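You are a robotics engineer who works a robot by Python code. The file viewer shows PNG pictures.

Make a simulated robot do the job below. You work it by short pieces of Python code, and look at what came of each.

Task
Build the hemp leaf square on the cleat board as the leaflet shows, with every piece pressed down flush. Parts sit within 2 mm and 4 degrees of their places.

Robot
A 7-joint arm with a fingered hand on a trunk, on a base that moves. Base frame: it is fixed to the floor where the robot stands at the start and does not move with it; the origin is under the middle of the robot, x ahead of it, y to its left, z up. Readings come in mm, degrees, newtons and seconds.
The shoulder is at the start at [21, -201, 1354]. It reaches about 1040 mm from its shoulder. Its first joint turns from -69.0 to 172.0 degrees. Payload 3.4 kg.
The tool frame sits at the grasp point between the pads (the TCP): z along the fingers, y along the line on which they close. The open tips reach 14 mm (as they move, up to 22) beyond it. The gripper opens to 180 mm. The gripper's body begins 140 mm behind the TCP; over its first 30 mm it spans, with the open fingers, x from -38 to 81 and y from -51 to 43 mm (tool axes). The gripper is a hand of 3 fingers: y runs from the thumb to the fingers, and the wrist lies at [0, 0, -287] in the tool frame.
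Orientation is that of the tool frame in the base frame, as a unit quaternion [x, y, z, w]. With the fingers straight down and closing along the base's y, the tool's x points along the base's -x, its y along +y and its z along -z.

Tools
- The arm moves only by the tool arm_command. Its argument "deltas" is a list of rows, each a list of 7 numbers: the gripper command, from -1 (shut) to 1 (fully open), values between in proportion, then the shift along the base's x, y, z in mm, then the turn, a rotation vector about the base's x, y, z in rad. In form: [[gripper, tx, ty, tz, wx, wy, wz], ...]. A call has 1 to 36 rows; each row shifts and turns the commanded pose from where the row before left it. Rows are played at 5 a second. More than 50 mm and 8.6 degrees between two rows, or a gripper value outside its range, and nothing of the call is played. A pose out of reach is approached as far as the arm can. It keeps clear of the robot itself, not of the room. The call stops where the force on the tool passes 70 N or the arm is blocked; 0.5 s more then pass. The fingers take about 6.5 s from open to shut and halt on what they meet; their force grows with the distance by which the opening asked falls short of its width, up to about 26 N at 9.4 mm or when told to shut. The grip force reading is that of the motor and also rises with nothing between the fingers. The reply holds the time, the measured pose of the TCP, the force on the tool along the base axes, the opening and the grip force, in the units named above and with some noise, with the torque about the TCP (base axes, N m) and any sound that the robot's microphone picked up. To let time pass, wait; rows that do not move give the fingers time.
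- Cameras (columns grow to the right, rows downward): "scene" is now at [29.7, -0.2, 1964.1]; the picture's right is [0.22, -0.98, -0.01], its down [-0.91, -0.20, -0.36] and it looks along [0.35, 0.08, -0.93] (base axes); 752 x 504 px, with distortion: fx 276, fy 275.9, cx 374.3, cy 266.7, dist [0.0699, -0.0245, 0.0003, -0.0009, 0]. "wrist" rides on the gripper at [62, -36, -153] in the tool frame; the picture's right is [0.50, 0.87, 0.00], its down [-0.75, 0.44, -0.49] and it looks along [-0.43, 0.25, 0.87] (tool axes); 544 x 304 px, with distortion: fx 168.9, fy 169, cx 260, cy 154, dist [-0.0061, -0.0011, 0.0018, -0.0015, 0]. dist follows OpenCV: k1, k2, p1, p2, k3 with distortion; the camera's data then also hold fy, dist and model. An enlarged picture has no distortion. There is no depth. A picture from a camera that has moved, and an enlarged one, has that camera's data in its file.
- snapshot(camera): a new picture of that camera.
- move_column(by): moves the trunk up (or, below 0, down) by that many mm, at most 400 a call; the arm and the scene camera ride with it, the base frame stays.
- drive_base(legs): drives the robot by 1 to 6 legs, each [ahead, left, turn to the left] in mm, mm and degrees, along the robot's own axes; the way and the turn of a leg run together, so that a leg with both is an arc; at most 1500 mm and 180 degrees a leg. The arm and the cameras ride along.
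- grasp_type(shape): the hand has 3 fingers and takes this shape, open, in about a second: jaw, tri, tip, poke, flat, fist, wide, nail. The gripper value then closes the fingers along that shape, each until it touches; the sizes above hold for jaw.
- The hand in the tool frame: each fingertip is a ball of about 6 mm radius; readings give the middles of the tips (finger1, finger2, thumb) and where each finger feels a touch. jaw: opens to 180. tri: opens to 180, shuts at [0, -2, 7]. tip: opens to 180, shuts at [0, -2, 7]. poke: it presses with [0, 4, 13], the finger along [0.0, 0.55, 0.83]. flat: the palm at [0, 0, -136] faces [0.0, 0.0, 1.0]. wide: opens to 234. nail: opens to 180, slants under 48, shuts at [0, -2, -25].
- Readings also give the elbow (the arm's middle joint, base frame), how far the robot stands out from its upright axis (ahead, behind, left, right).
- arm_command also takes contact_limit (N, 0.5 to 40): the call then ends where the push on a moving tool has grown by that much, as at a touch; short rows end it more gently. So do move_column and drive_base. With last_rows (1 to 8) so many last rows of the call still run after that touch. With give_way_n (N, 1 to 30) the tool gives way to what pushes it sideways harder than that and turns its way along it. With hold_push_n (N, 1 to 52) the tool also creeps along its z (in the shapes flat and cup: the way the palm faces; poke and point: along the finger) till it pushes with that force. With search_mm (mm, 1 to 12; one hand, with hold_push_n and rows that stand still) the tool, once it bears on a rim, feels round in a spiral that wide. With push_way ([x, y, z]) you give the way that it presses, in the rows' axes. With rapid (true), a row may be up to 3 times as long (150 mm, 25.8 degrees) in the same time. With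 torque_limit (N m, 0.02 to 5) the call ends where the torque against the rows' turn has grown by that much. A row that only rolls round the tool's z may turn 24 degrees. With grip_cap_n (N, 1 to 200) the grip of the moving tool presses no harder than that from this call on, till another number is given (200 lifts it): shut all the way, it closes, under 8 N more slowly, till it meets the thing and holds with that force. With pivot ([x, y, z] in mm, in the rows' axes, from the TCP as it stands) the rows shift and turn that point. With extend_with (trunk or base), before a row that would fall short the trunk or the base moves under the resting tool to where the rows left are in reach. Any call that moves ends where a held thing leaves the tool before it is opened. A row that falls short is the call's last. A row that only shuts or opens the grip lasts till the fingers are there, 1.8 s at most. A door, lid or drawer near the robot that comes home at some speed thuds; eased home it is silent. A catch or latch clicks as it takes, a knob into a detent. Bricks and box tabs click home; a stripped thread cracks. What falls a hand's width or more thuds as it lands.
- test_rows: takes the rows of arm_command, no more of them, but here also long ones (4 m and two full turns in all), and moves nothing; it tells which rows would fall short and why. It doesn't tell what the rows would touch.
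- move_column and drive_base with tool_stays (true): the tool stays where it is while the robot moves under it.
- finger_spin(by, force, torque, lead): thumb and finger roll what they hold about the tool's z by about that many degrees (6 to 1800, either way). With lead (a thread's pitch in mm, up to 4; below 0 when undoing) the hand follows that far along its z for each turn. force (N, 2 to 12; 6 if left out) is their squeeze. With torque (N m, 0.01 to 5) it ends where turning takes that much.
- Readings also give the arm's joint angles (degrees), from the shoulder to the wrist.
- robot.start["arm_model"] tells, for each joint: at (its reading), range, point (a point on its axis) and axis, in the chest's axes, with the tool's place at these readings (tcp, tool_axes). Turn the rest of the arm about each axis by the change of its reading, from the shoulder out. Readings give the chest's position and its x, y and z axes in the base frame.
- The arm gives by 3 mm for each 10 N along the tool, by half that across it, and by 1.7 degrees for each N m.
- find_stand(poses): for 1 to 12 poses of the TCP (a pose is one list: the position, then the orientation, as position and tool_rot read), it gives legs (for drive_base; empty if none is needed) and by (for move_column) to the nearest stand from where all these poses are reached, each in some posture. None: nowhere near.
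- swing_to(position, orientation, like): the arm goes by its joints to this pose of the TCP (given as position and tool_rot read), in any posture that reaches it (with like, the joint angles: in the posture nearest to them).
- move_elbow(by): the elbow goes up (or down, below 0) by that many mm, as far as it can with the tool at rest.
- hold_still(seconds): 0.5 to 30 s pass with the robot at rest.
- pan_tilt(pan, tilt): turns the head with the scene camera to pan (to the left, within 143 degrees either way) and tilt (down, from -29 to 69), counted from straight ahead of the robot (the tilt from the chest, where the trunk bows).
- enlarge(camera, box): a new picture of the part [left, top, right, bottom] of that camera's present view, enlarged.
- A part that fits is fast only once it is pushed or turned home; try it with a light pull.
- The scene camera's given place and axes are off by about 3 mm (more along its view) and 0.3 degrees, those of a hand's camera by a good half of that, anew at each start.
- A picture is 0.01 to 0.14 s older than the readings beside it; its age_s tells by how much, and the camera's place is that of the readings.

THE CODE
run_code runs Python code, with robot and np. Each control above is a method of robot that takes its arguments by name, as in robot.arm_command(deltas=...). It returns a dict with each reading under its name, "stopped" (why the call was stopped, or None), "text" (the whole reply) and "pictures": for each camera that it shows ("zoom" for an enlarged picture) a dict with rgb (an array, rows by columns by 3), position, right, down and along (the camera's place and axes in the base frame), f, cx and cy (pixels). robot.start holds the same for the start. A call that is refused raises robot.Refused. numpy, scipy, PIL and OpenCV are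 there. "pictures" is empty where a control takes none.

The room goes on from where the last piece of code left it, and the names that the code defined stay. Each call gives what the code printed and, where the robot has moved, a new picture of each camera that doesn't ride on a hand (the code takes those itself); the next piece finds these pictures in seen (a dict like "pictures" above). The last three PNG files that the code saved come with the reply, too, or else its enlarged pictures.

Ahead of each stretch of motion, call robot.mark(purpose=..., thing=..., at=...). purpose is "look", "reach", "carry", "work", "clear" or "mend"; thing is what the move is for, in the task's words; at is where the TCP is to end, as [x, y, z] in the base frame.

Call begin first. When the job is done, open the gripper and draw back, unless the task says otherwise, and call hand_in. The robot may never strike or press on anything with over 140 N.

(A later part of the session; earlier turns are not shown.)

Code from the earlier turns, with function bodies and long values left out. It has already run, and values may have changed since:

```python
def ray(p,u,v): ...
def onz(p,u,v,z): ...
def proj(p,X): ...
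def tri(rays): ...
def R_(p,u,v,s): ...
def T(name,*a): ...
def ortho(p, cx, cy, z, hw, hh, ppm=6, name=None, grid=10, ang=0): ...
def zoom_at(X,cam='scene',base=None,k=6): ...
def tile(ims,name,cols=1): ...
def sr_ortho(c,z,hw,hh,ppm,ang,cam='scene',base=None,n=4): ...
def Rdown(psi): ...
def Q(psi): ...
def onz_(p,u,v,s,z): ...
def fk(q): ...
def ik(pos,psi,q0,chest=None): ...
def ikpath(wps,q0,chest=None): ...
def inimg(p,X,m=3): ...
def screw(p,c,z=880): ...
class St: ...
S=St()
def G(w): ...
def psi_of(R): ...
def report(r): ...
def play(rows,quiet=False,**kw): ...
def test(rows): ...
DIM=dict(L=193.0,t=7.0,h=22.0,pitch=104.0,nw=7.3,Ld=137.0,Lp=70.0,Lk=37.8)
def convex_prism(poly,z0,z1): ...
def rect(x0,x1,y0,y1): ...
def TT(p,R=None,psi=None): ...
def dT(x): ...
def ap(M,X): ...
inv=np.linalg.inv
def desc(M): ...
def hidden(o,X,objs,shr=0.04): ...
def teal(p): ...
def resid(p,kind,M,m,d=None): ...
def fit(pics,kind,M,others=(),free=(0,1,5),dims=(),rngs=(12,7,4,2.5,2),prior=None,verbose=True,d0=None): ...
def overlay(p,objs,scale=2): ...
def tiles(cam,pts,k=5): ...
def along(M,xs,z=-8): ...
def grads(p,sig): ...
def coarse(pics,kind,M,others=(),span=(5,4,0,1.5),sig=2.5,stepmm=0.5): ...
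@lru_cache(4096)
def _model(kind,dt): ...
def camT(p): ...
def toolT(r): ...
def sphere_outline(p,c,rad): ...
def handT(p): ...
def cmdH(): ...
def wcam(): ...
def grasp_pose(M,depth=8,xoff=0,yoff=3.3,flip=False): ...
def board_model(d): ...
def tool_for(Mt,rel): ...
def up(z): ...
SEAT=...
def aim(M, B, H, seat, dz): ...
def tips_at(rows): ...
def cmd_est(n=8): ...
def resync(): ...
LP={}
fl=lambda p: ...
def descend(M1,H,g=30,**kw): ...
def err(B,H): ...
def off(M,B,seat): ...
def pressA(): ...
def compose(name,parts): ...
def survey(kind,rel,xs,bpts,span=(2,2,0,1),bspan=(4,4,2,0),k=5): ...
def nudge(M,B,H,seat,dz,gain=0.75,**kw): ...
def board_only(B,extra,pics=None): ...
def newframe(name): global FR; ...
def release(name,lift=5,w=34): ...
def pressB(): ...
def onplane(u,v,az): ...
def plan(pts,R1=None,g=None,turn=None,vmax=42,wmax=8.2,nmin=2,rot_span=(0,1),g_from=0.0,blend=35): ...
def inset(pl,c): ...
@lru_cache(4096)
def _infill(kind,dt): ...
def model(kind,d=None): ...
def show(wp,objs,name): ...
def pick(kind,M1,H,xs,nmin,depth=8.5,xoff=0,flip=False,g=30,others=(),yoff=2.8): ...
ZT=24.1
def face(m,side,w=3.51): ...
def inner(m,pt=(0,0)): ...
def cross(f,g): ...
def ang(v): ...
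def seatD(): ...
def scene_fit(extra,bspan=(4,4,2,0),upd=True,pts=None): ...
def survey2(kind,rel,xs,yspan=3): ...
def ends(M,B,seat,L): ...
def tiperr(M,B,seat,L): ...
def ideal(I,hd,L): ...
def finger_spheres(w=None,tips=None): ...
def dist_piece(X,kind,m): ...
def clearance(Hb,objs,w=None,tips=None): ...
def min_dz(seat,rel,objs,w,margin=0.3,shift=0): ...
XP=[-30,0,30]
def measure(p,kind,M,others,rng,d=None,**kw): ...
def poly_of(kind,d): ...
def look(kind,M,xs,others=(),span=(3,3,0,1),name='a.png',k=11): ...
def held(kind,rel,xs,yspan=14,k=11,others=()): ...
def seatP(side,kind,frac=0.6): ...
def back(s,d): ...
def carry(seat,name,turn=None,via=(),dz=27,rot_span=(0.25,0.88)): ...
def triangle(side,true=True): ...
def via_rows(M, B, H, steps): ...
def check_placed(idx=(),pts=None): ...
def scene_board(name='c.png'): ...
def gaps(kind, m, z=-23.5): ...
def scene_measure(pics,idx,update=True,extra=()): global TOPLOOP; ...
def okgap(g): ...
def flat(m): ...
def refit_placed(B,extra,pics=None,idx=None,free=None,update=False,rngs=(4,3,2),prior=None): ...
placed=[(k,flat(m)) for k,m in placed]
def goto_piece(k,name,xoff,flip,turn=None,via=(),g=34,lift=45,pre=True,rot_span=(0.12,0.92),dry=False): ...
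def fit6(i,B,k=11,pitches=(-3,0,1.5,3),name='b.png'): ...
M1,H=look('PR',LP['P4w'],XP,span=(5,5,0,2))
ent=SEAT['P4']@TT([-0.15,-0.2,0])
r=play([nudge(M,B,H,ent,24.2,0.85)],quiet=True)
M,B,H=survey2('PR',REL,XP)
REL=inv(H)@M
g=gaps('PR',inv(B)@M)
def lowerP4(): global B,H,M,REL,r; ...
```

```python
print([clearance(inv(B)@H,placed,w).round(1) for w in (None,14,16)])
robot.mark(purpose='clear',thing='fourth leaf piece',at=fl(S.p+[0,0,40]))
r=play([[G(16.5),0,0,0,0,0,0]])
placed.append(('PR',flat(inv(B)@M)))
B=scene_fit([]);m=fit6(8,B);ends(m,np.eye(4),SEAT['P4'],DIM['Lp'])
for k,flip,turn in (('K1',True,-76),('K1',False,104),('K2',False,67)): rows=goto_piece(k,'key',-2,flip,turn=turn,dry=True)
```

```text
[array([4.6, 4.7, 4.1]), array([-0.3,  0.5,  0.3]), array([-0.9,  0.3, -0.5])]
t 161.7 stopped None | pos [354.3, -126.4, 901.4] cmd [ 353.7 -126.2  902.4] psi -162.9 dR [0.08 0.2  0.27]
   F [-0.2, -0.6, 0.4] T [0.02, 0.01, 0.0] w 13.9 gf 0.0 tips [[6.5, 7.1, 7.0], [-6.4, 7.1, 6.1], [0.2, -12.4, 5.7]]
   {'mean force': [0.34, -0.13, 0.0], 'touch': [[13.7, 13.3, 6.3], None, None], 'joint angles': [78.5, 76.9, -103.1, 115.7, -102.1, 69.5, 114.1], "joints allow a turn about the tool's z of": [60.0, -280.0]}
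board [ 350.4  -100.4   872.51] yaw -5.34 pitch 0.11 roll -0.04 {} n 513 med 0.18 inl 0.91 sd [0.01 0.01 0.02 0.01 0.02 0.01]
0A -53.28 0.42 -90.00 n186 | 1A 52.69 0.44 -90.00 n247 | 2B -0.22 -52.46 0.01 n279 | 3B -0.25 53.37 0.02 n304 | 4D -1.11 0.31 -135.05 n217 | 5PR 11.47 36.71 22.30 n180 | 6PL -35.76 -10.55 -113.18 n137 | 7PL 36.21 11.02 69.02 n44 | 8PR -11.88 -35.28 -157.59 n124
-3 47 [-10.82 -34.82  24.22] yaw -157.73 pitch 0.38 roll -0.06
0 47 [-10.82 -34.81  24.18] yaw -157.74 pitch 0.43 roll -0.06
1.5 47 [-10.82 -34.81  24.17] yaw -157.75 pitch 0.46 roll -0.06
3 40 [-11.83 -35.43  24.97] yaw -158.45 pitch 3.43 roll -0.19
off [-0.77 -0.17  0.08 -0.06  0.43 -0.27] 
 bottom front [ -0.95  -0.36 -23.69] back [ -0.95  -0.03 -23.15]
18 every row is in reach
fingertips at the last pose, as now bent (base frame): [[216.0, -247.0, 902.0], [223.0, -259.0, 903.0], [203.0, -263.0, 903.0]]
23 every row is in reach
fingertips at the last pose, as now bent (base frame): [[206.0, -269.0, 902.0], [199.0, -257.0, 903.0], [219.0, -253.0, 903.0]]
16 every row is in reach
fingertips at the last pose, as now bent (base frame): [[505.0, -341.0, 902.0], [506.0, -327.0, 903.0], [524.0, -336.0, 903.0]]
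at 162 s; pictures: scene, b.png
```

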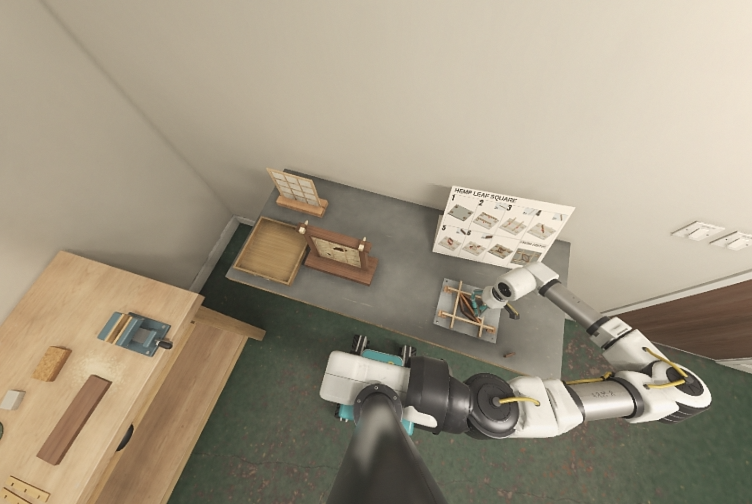

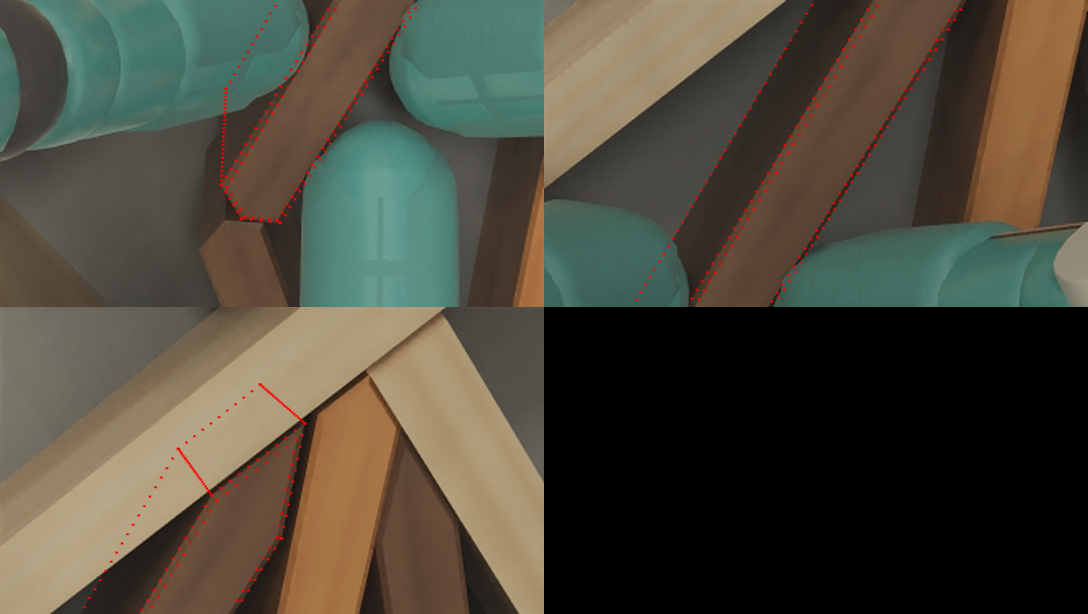

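```python
placed[8]=('PR',flat(m))
r=goto_piece('K1','first short key',0,True,turn=-76)
XK=[-14,14]
M1,H=look('K',LP['K1w'],XK,span=(5,5,0,3));fit(look.wp,'K',M1,free=(0,1,2,5),dims=('bl','br','h','ti'),rngs=(3,3))
z=scene_board('b.png')
```

```text
t 166.4 stopped None | pos [215.8, -258.9, 909.7] cmd [ 213.9 -258.9  909.2] psi 121.7 dR [0.16 0.04 0.33]
   F [0.0, 0.6, 0.3] T [-0.03, 0.02, 0.0] w 34.5 gf 0.1 tips [[21.5, 11.7, 7.7], [-19.6, 12.1, 7.3], [-0.5, -24.1, 6.9]]
   {'joint angles': [78.3, 109.5, -107.4, 123.7, -103.6, 64.1, 165.1], "joints allow a turn about the tool's z of": [10.0, -340.0]}
K [ 211.13 -260.44  885.34] yaw -58.42 pitch 0.00 roll 0.00 {} n 186 med 0.05 inl 1.00 sd [0.05 0.03 0.19 0.05]
rel [  1.09   3.8  -25.08] yaw 179.88 pitch -0.04 roll -0.10 hand z 910.4
K [ 211.17 -260.46  885.17] yaw -58.44 pitch 0.00 roll 0.00 {'bl': np.float64(0.0), 'br': np.float64(-0.02), 'h': np.float64(23.49), 'ti': np.float64(7.04)} n 190 med 0.05 inl 1.00 sd [0.08 0.04 0.2  0.04 0.06 0.06 0.14 0.02]
at 166 s; pictures: scene, a.png, b.png
```

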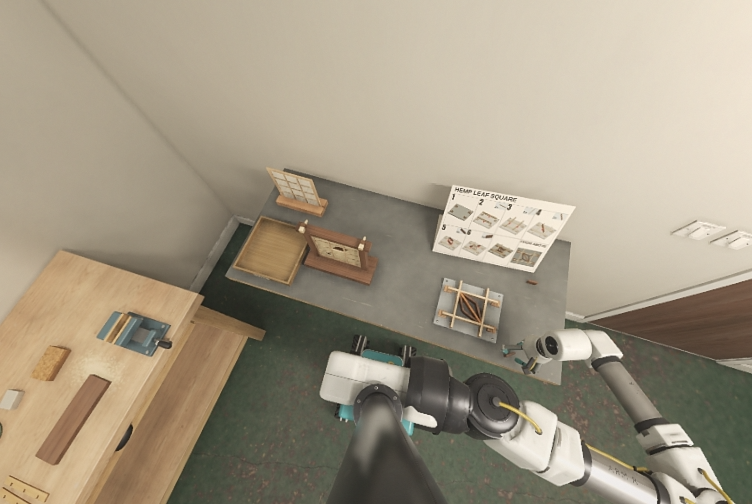

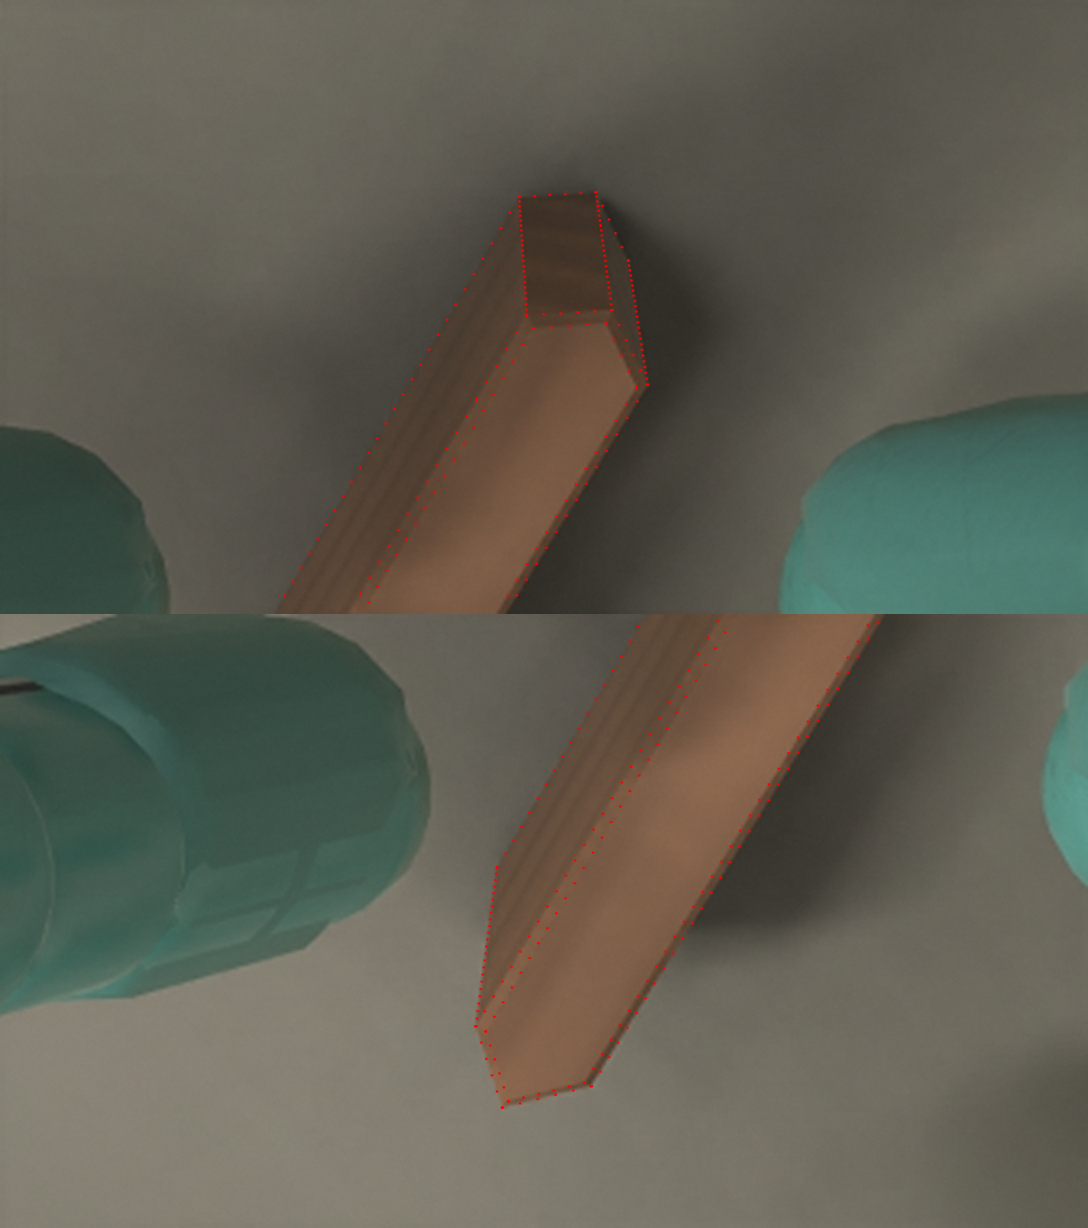

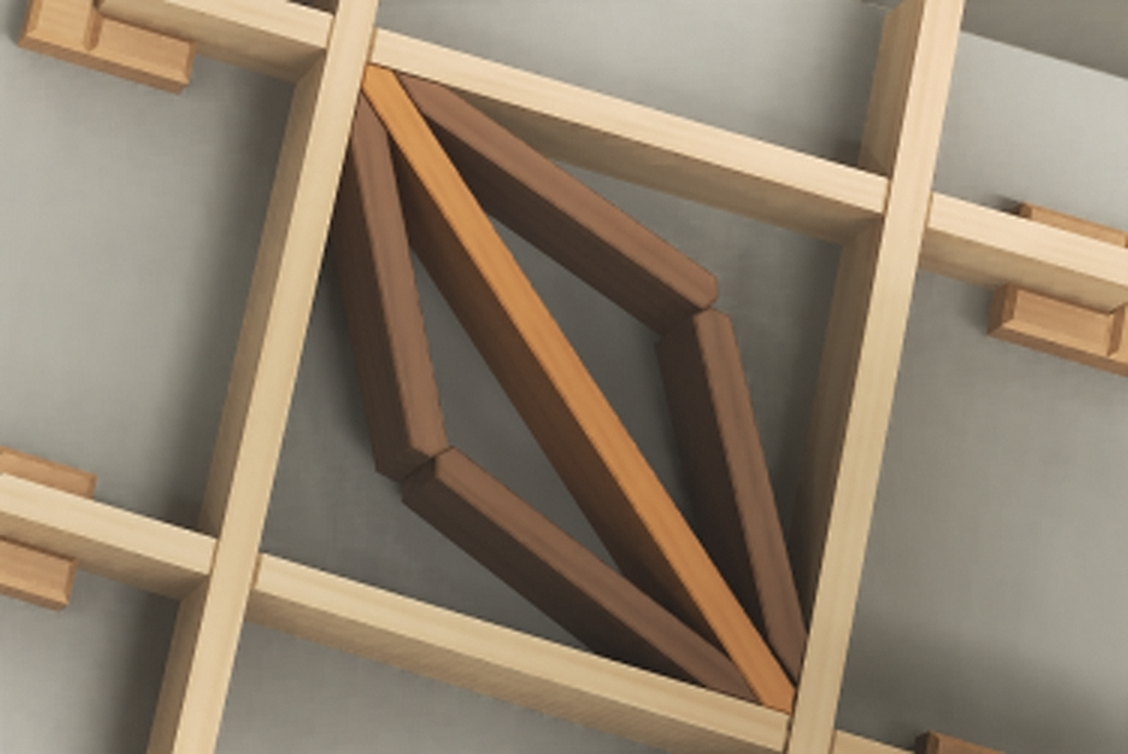

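```python
REL=pick('K',M1,H,XK,90,depth=5.5,xoff=0,flip=True,g=28)
placed[0]=('A',TT([-53.0,0.42,ZT],psi=-90.02))
scene_measure([z],[4,5,6,7,8])
def seatK(side,cl=0.15):
    I,Ca,Cb,Ck=triangle(side);l=np.linalg.norm(Ck-I);e=(Ck-I)/l;print('key slack %.2f'%(l-DIM['Lk']))
    return TT([*(Ck-e*(DIM['Lk']/2+cl)),ZT],psi=ang(e))
def junction(side):
    s=seatK(side);ii=(5,6) if side=='NL' else (7,8)
    print(side,'leaf ends from key end',[(ap(inv(s)@placed[i][1],[-DIM['Lp']/2,0,0])[:2]+[DIM['Lk']/2,0]).round(2) for i in ii],gaps('K',s));return s
junction('NL');junction('FR')
```

```text
K [ 208.86 -260.05  884.87] yaw -58.43 pitch 0.00 roll 0.00 {} n 207 med 0.04 inl 1.00 sd [0.04 0.03 0.13 0.04]
rel [-0.51  2.33 -2.21] yaw 179.89 pitch -0.13 roll -0.19 hand z 887.1
t 169.3 stopped None | pos [213.4, -258.1, 886.9] cmd [ 212.6 -258.4  886.1] psi 121.7 dR [0.16 0.04 0.45]
   F [0.6, 0.2, 0.1] T [0.01, -0.01, -0.01] w 4.7 gf 25.9 tips [[4.4, 5.5, 5.1], [-3.1, 4.4, 6.2], [0.3, -8.0, 5.8]]
   {'mean force': [0.31, -0.02, 0.11], 'touch': [None, None, [0.4, -4.2, 6.3]], 'joint angles': [76.9, 107.4, -110.1, 122.3, -105.6, 60.4, 166.6], "joints allow a turn about the tool's z of": [10.0, -340.0]}
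K [ 209.13 -259.08  887.17] yaw -57.65 pitch -0.21 roll 0.00 {} n 98 med 0.17 inl 0.88 sd [0.05 0.03 0.16 0.09 0.1  0.07]
held [-0.08  1.97  0.29] yaw -179.32 pitch -0.35 roll -0.20 score 26
S32 [ 347.97 -107.5   873.64] yaw -5.39 pitch 0.00 roll 0.00 {} n 445 med 0.24 inl 0.96 sd [0.07 0.06 0.2  0.01]
D [ 348.09 -106.62  897.74] yaw -140.30 pitch 0.00 roll 0.00 {} n 107 med 0.06 inl 1.00 sd [0.16 0.04 0.08]
  -> 4 [ 0.03  0.88 24.1 ] yaw -134.90 pitch 0.00 roll 0.00 was [-1.11  0.31 24.1 ] yaw -135.05 pitch 0.00 roll 0.00
PR [362.14 -72.18 897.74] yaw 16.74 pitch 0.00 roll 0.00 {} n 54 med 0.17 inl 0.96 sd [0.14 0.07 0.24]
  -> 5 [10.79 36.49 24.1 ] yaw 22.13 pitch 0.00 roll 0.00 was [11.47 36.71 24.1 ] yaw 22.30 pitch 0.00 roll 0.00
PL [ 311.84 -114.54  897.74] yaw -118.41 pitch 0.00 roll 0.00 {} n 64 med 0.07 inl 0.97 sd [0.08 0.04 0.11]
  -> 6 [-35.31 -10.41  24.1 ] yaw -113.01 pitch 0.00 roll 0.00 was [-35.76 -10.55  24.1 ] yaw -113.18 pitch 0.00 roll 0.00
PL [385.33 -99.09 897.74] yaw 63.98 pitch 0.00 roll 0.00 {} n 53 med 0.06 inl 1.00 sd [0.27 0.05 0.16]
  -> 7 [36.4  11.88 24.1 ] yaw 69.37 pitch 0.00 roll 0.00 was [36.21 11.02 24.1 ] yaw 69.02 pitch 0.00 roll 0.00
PR [ 333.51 -141.35  897.74] yaw -161.77 pitch 0.00 roll 0.00 {} n 53 med 0.12 inl 1.00 sd [0.12 0.05 0.19]
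  -> 8 [-11.22 -35.06  24.1 ] yaw -156.38 pitch 0.00 roll 0.00 was [-10.82 -34.81  24.1 ] yaw -157.74 pitch 0.00 roll 0.00
gap 139.67
key slack 0.37
NL leaf ends from key end [array([ 0.36, -0.41]), array([-0.71, -0.37])] {'0A': 0.11, '3B': 0.11, '5PR': -0.07, '6PL': 0.35}
gap 139.67
key slack 0.40
FR leaf ends from key end [array([1.22, 1.59]), array([-0.97,  0.21])] {'1A': 0.11, '2B': 0.11, '7PL': -0.13, '8PR': 0.6}
at 169 s; pictures: scene, b.png, c.png
```

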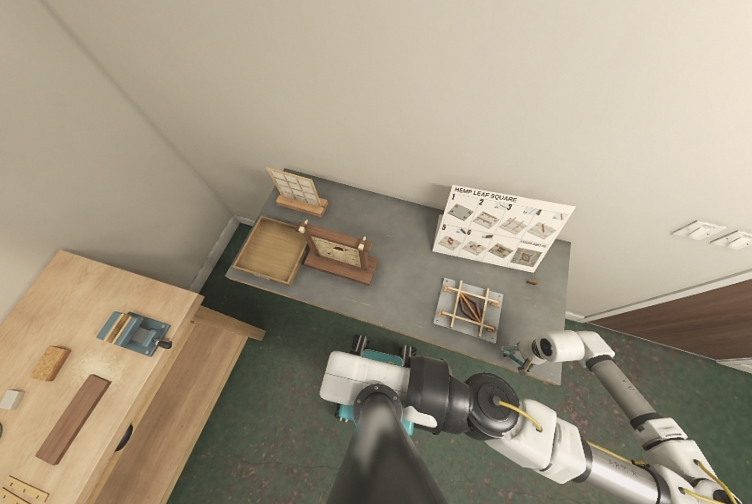

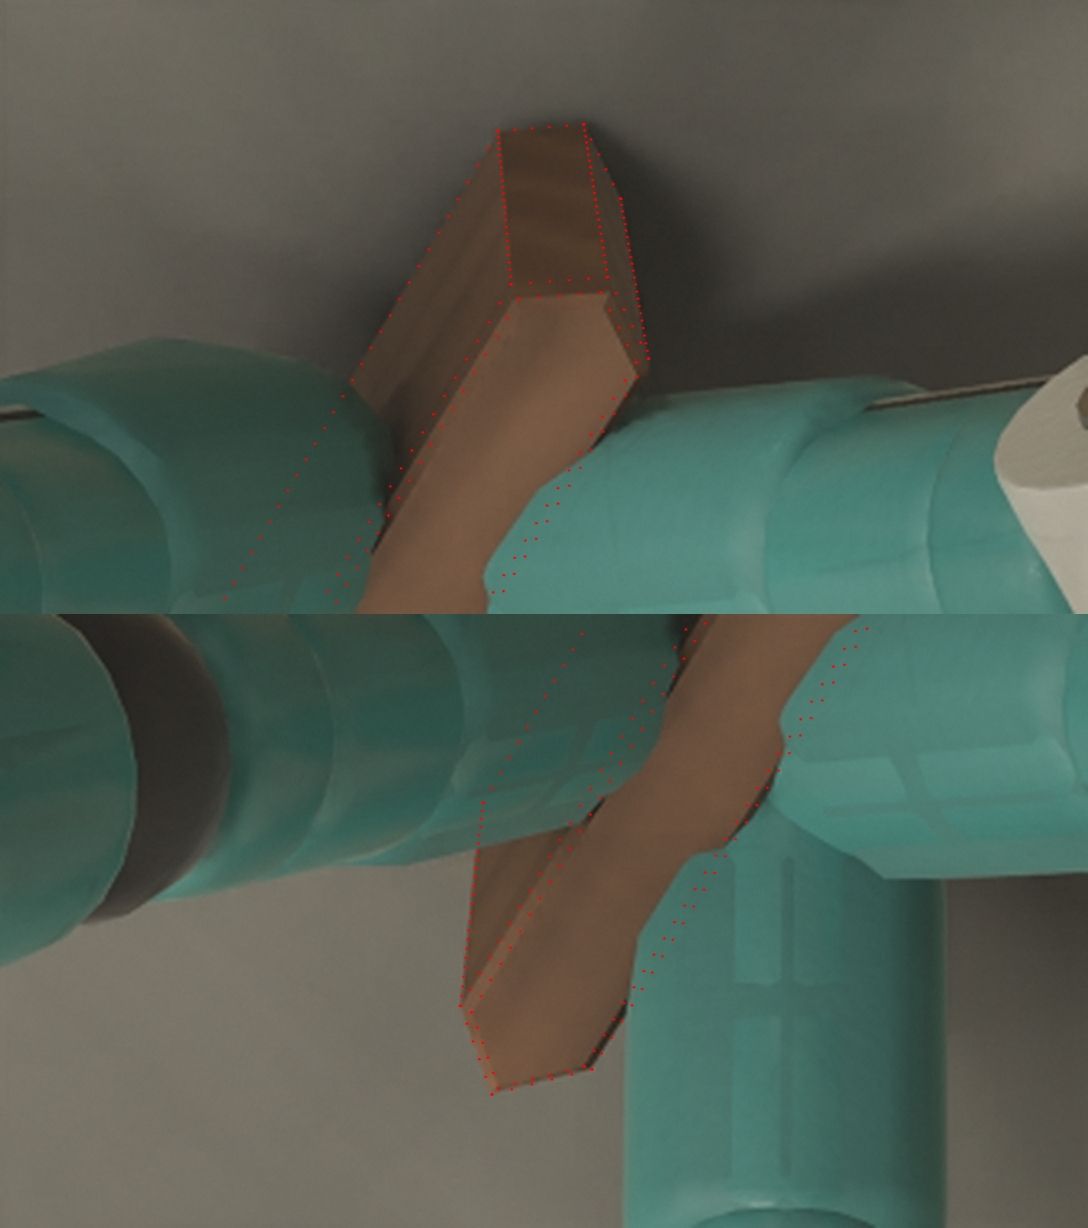

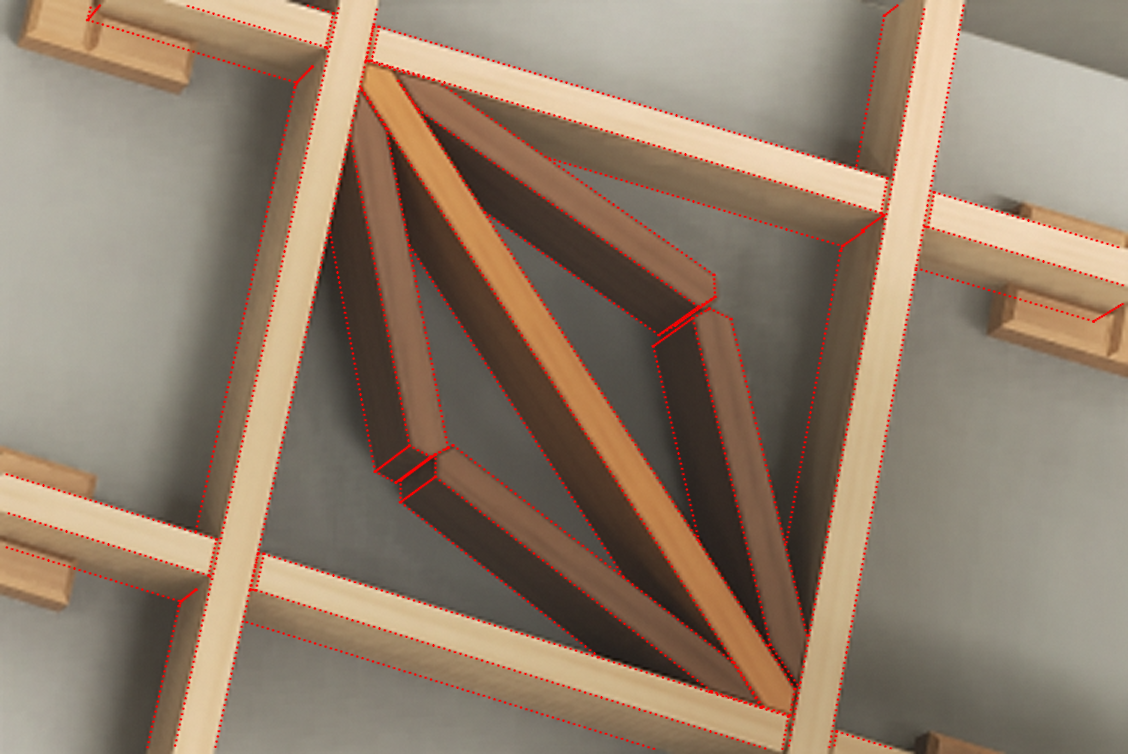

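```python
def held(kind,rel,xs,yspan=14,k=12,others=()):
    H2=handT(wcam());M1=H2@rel
    wp=tiles('wrist',along(M1,xs),5)
    M1=coarse(wp,kind,M1,others,span=(2,1.5+yspan*0.25,0,yspan),stepmm=0.5)
    wp=tiles('wrist',along(M1,xs,-10),k);best=None
    starts=[H2@rel]+[coarse(wp,kind,M1@up(-8)@dT(np.array([0,0,0,ro,pt,0.]))@up(8),others,span=(1.2,1.0,1,1),sig=2.5,stepmm=0.2) for ro in (-2,0,2) for pt in (-2.5,0,2.5)]
    for Mx in starts:
        Mx=fit(wp,kind,Mx,others,free=range(6),rngs=(5,4,3,2.5),prior=[.1,.1,.7,.1,.2,.1],verbose=False)
        sc=sum((m[:,6]**2*(abs(resid(p,kind,Mx,m)/m[:,6])<0.5)).sum() for p,m in fit.ms)
        if best is None or sc>best[0]:best=(sc,Mx)
    M1=fit(wp,kind,best[1],others,free=range(6),rngs=(2.5,2.5),prior=[.1,.1,.3,.1,.3,.1])
    show(wp,[(kind,M1)],'b.png')
    rel=inv(H2)@M1;print('held',desc(rel),'score %.0f'%best[0]);held.wp=wp;return rel
REL=held('K',REL,XK,3)
SEAT['K1']=seatK('NL');BIAS=np.array([1.7,1.1,-1.0])
r=carry(back(SEAT['K1'],0.3),'first short key',turn=188,rot_span=(0.14,0.98))
keep=list(placed)
M,B,H=survey2('K',REL,XK);SEAT['K1']=junction('NL');ends(M,B,SEAT['K1'],DIM['Lk']);REL=inv(H)@M;print('now',gaps('K',inv(B)@M))
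```

```text
K [ 209.79 -259.33  886.47] yaw -58.04 pitch 1.20 roll -0.96 {} n 113 med 0.05 inl 1.00 sd [0.04 0.03 0.11 0.06 0.07 0.04]
held [-0.64  1.55 -0.41] yaw -179.72 pitch 1.06 roll -1.16 score 42
gap 139.67
key slack 0.37
t 176.7 stopped None | pos [320.7, -61.1, 923.6] cmd [317.8 -62.  923.5] psi -50.4 dR [0.25 0.18 0.15]
   F [-0.2, 0.3, 0.4] T [0.01, -0.01, 0.0] w 4.7 gf 25.8 tips [[4.4, 5.5, 5.1], [-3.1, 4.4, 6.2], [0.3, -8.0, 5.8]]
   {'touch': [None, None, [0.1, -4.4, 5.7]], 'joint angles': [79.9, 71.3, -102.7, 125.5, -105.0, 74.8, 16.9], "joints allow a turn about the tool's z of": [150.0, -190.0]}
K [319.4  -61.1  923.04] yaw 130.51 pitch -0.38 roll -0.24 {} n 122 med 0.04 inl 0.99 sd [0.04 0.03 0.11 0.05 0.06 0.03]
held [-0.58  1.43 -0.41] yaw -179.13 pitch 0.96 roll -1.42 score 46
board [ 350.18 -100.39  871.61] yaw -5.27 pitch -0.07 roll 0.06 {} n 382 med 0.14 inl 0.92 sd [0.01 0.02 0.02 0.02 0.02 0.01]
0A -53.05 0.40 -90.03 n125 | 1A 52.66 0.43 -90.02 n321 | 2B -0.18 -52.51 0.01 n274 | 3B -0.25 53.36 -0.02 n230 | 4D -0.26 0.56 -135.07 n371 | 5PR 10.74 36.38 22.21 n159 | 6PL -35.44 -10.49 -113.06 n190 | 7PL 36.26 11.19 69.10 n198 | 8PR -10.87 -34.88 -156.60 n168
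actual-cmd [-0.24 -0.69  1.34] [0.14 0.28 0.2 ]
gap 139.71
key slack 0.40
NL leaf ends from key end [array([ 0.23, -0.31]), array([-0.75, -0.26])] {'0A': 0.11, '3B': 0.11, '5PR': -0.02, '6PL': 0.44}
off [-1.01 -1.27 27.34 -0.15 -0.39  0.81] 
 bottom front [-0.85 -1.06  3.97] back [-0.84 -1.61  3.71]
now {'0A': 1.46, '3B': -0.12, '5PR': -1.61, '6PL': 0.58}
at 177 s; pictures: scene, b.png, a.png
```

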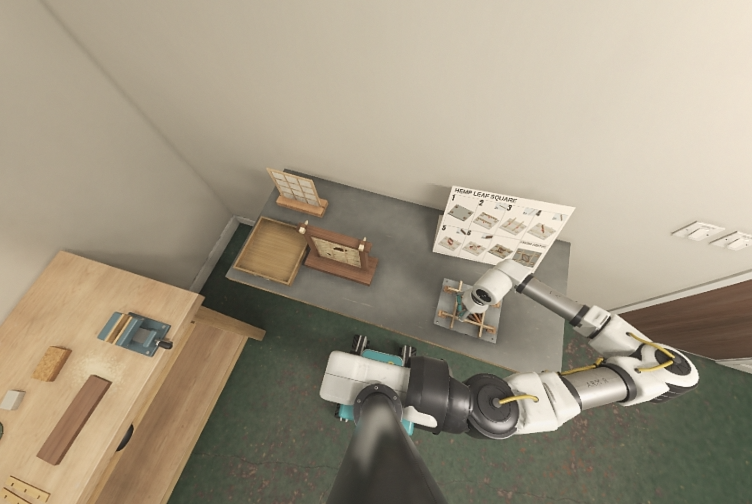

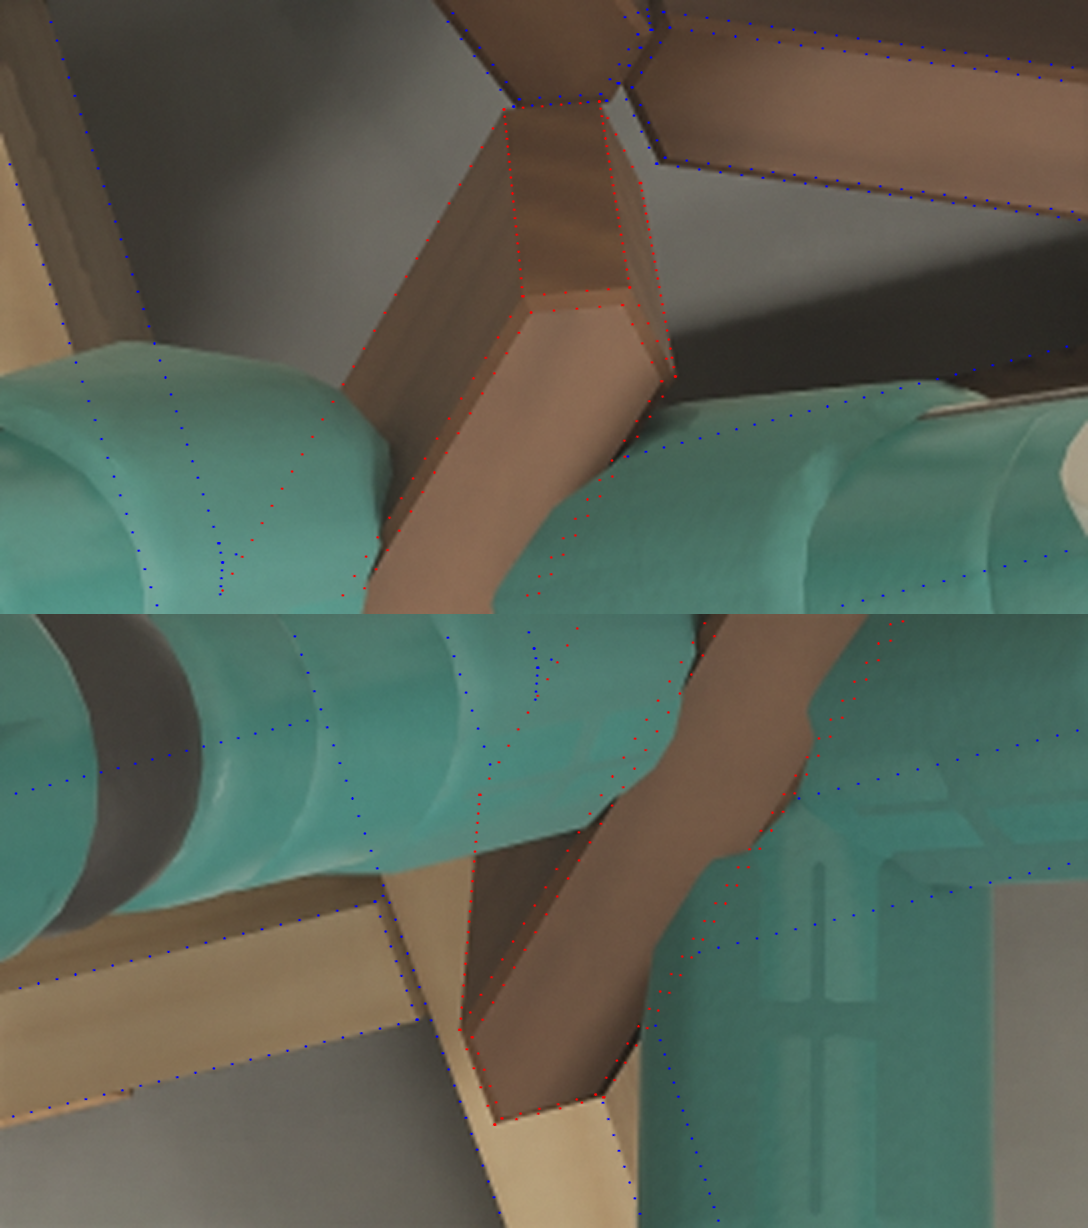

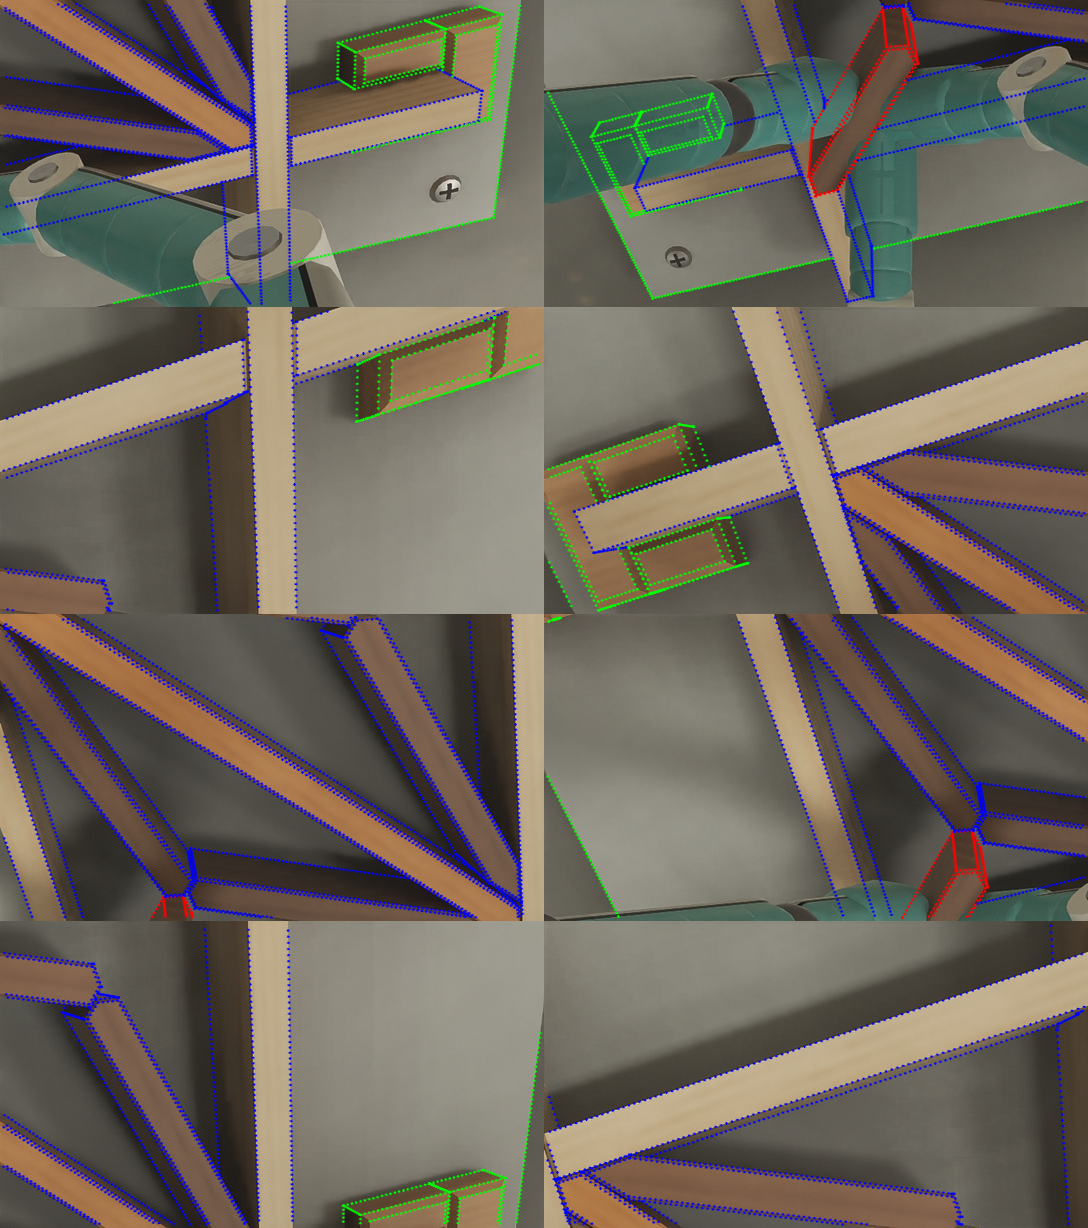

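```python
ent=back(SEAT['K1'],0.25)
r=play([nudge(M,B,H,ent,24.3,0.75)],quiet=True)
M,B,H=survey2('K',REL,XK);ends(M,B,SEAT['K1'],DIM['Lk']);REL=inv(H)@M;g=gaps('K',inv(B)@M);print(g)
for dz in (8,9,10,11,12,13): print(dz,[clearance(up(dz)@SEAT['K1']@inv(REL),placed,w,tips=r['fingertips']).round(1) for w in (None,14,16)])
def lowerK(name,side):
    global M,B,H,REL,r
    robot.mark(purpose='work',thing='push %s into its place'%name,at=fl(S.p-[0,0,12]))
    r=play([nudge(M,B,H,ent,22,0.6),[-1,0,0,-2.5,0,0,0],[-1,0,0,-3.5,0,0,0],[-1,0,0,-3,0,0,0]],contact_limit=6)
    if r['stopped']: resync()
    M,B,H=survey2('K',REL,XK);s=junction(side);ends(M,B,s,DIM['Lk']);REL=inv(H)@M;print(gaps('K',inv(B)@M))
if okgap(g): lowerK('first short key','NL')
```

```text
K [319.1  -61.9  922.19] yaw 130.03 pitch 0.10 roll 0.03 {} n 122 med 0.04 inl 0.99 sd [0.04 0.02 0.1  0.05 0.06 0.03]
held [-0.57  1.43 -0.4 ] yaw -179.12 pitch 0.98 roll -1.41 score 49
board [ 350.28 -100.94  873.85] yaw -5.26 pitch -0.13 roll -0.02 {} n 370 med 0.15 inl 0.91 sd [0.01 0.02 0.02 0.02 0.02 0.01]
0A -53.03 0.43 -90.05 n132 | 1A 52.66 0.45 -90.02 n320 | 2B -0.19 -52.48 0.00 n268 | 3B -0.25 53.38 -0.02 n239 | 4D -0.25 0.60 -135.07 n406 | 5PR 10.75 36.40 22.22 n163 | 6PL -35.43 -10.47 -113.05 n183 | 7PL 36.26 11.22 69.10 n209 | 8PR -10.86 -34.85 -156.62 n170
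actual-cmd [ 0.5  -0.85  1.37] [-0.01  0.33  0.31]
off [-1.040e+00 -8.000e-01  2.433e+01  1.100e-01 -1.000e-02  3.200e-01] 
 bottom front [-1.03 -0.65  0.83] back [-1.03 -0.86  0.83]
{'0A': 1.26, '3B': 0.37, '5PR': -1.35, '6PL': 0.02}
8 [array([6.1, 0.9, 3. ]), array([ 0.3, -4.8, -1.1]), array([-0.2, -4.8, -1.7])]
9 [array([6.4, 1.5, 3.6]), array([ 0.8, -3.8, -0.6]), array([ 0.3, -3.8, -1.1])]
10 [array([6.8, 2.2, 4.1]), array([ 1.4, -2.8,  0.1]), array([ 0.9, -2.8, -0.6])]
11 [array([7.2, 2.9, 4.7]), array([ 1.9, -1.8,  0.6]), array([ 1.4, -1.8, -0. ])]
12 [array([7.7, 3.5, 5.3]), array([ 2.4, -0.8,  1.2]), array([ 2. , -0.8,  0.6])]
13 [array([8.3, 4.2, 5.9]), array([3.1, 0.2, 1.9]), array([2.6, 0.2, 1.4])]
at 178 s; pictures: scene, b.png, a.png
```

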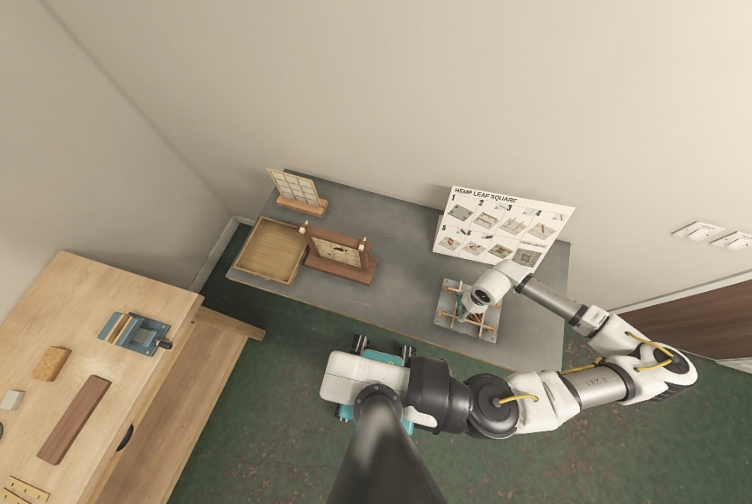

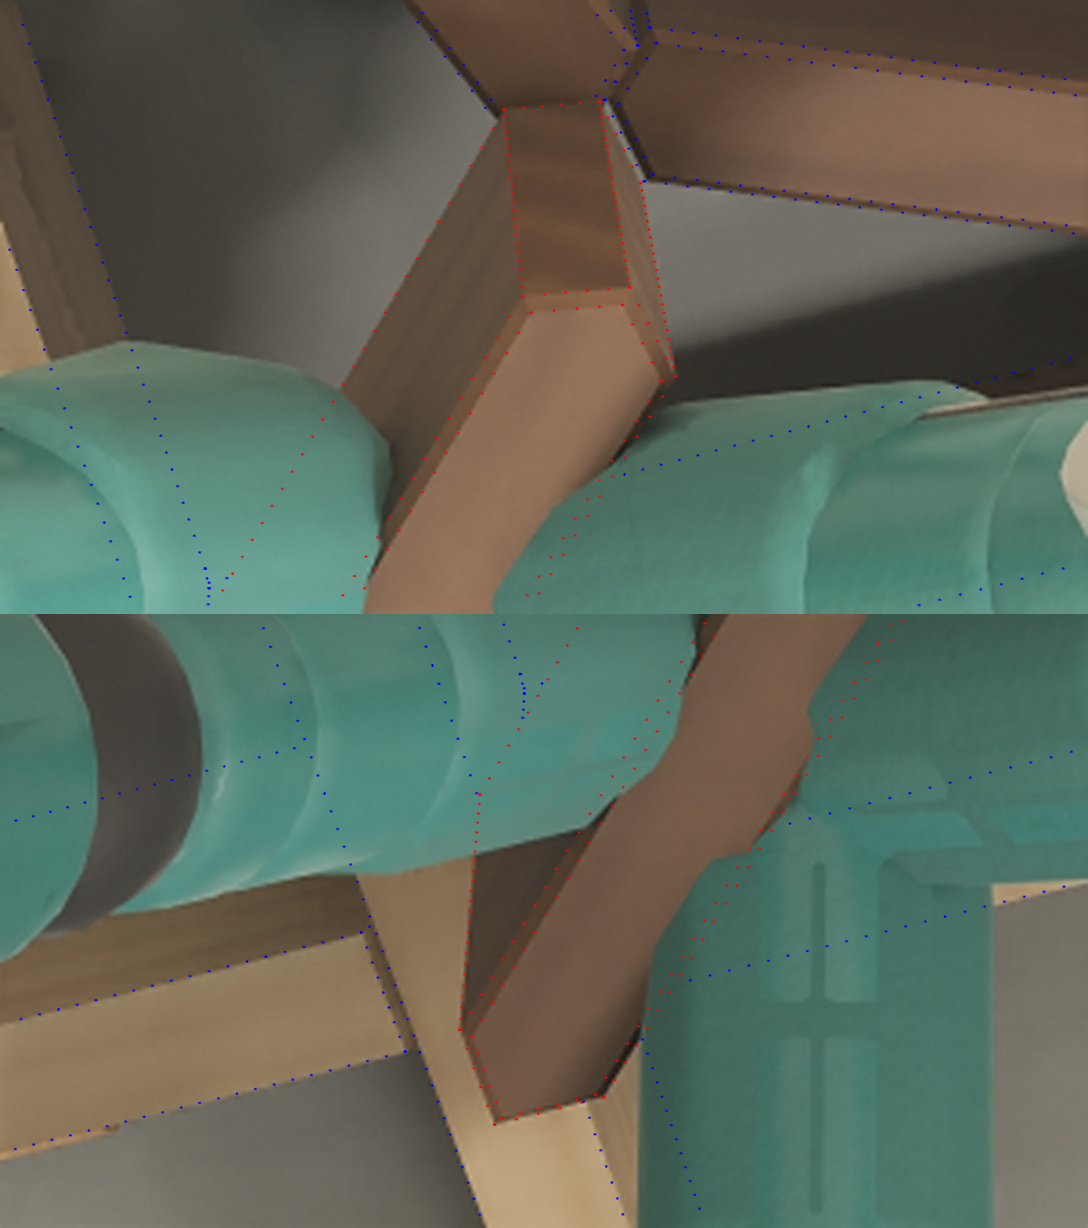

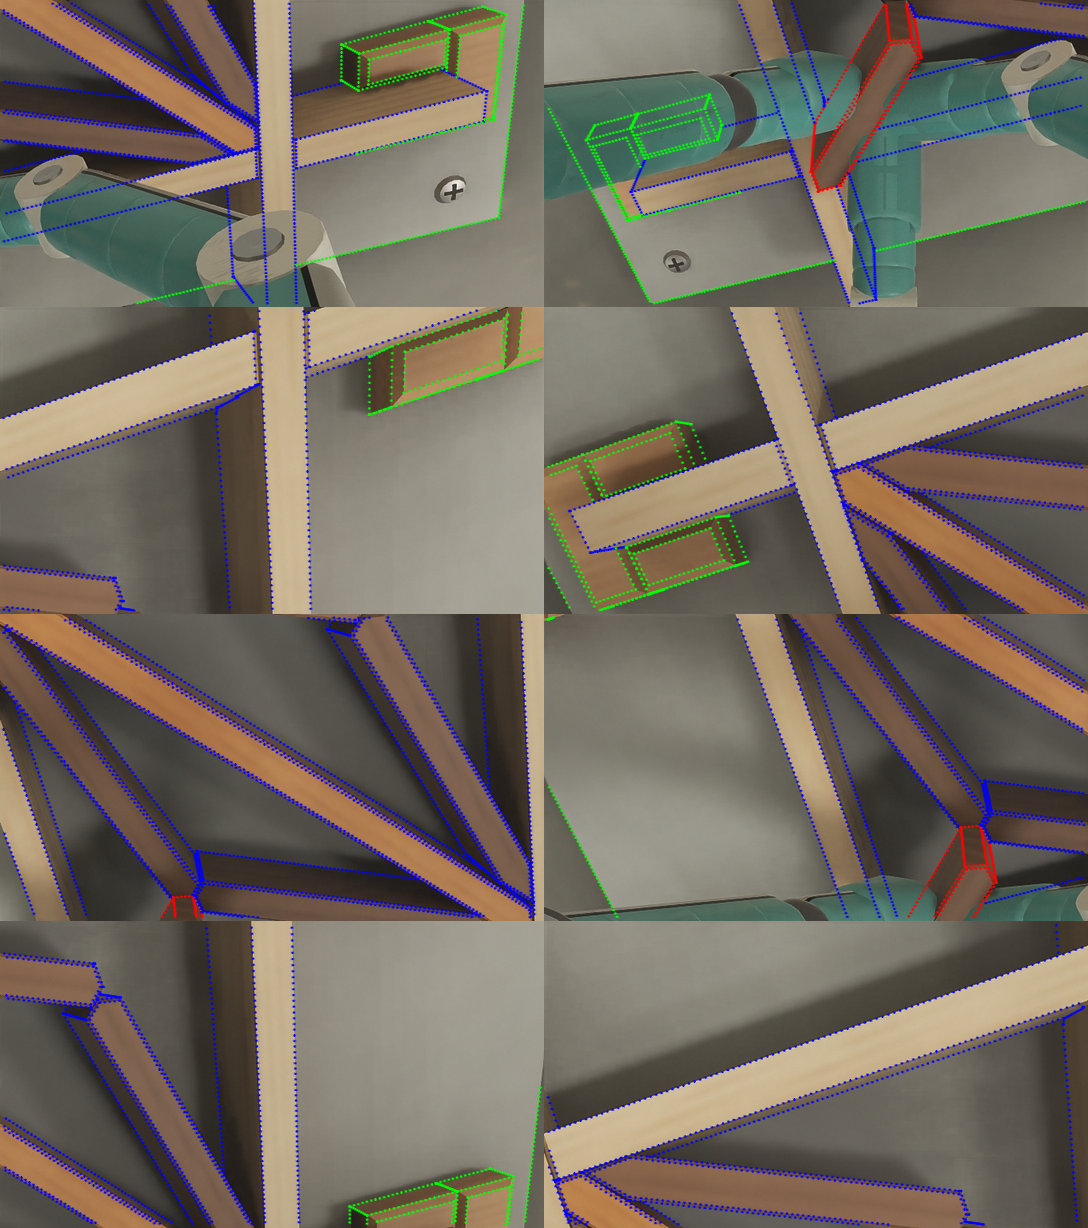

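```python
r=play([nudge(M,B,H,ent,23.8,0.75)],quiet=True)
M,B,H=survey2('K',REL,XK);ends(M,B,SEAT['K1'],DIM['Lk']);REL=inv(H)@M;g=gaps('K',inv(B)@M);print(g)
if okgap(g): lowerK('first short key','NL')
```

```text
K [316.09 -62.67 921.23] yaw 129.61 pitch 0.07 roll -0.12 {} n 122 med 0.04 inl 1.00 sd [0.04 0.02 0.11 0.05 0.05 0.03]
held [-0.58  1.42 -0.45] yaw -179.13 pitch 0.93 roll -1.42 score 47
board [ 349.   -100.94  873.28] yaw -5.28 pitch -0.00 roll -0.11 {} n 347 med 0.14 inl 0.88 sd [0.01 0.02 0.02 0.02 0.02 0.01]
0A -53.03 0.39 -90.04 n129 | 1A 52.65 0.41 -90.02 n316 | 2B -0.20 -52.52 0.00 n267 | 3B -0.25 53.35 -0.03 n238 | 4D -0.27 0.54 -135.07 n414 | 5PR 10.76 36.37 22.22 n165 | 6PL -35.43 -10.49 -113.05 n175 | 7PL 36.25 11.18 69.10 n228 | 8PR -10.89 -34.89 -156.60 n184
actual-cmd [-0.52 -1.76  1.53] [0.1  0.14 0.17]
off [-4.900e-01  1.170e+00  2.392e+01 -2.000e-01 -1.000e-02 -8.000e-02] 
 bottom front [-0.49  1.06  0.42] back [-0.49  1.11  0.41]
{'0A': -0.33, '3B': 1.2, '5PR': 0.21, '6PL': -0.59}
at 179 s; pictures: scene, b.png, a.png
```

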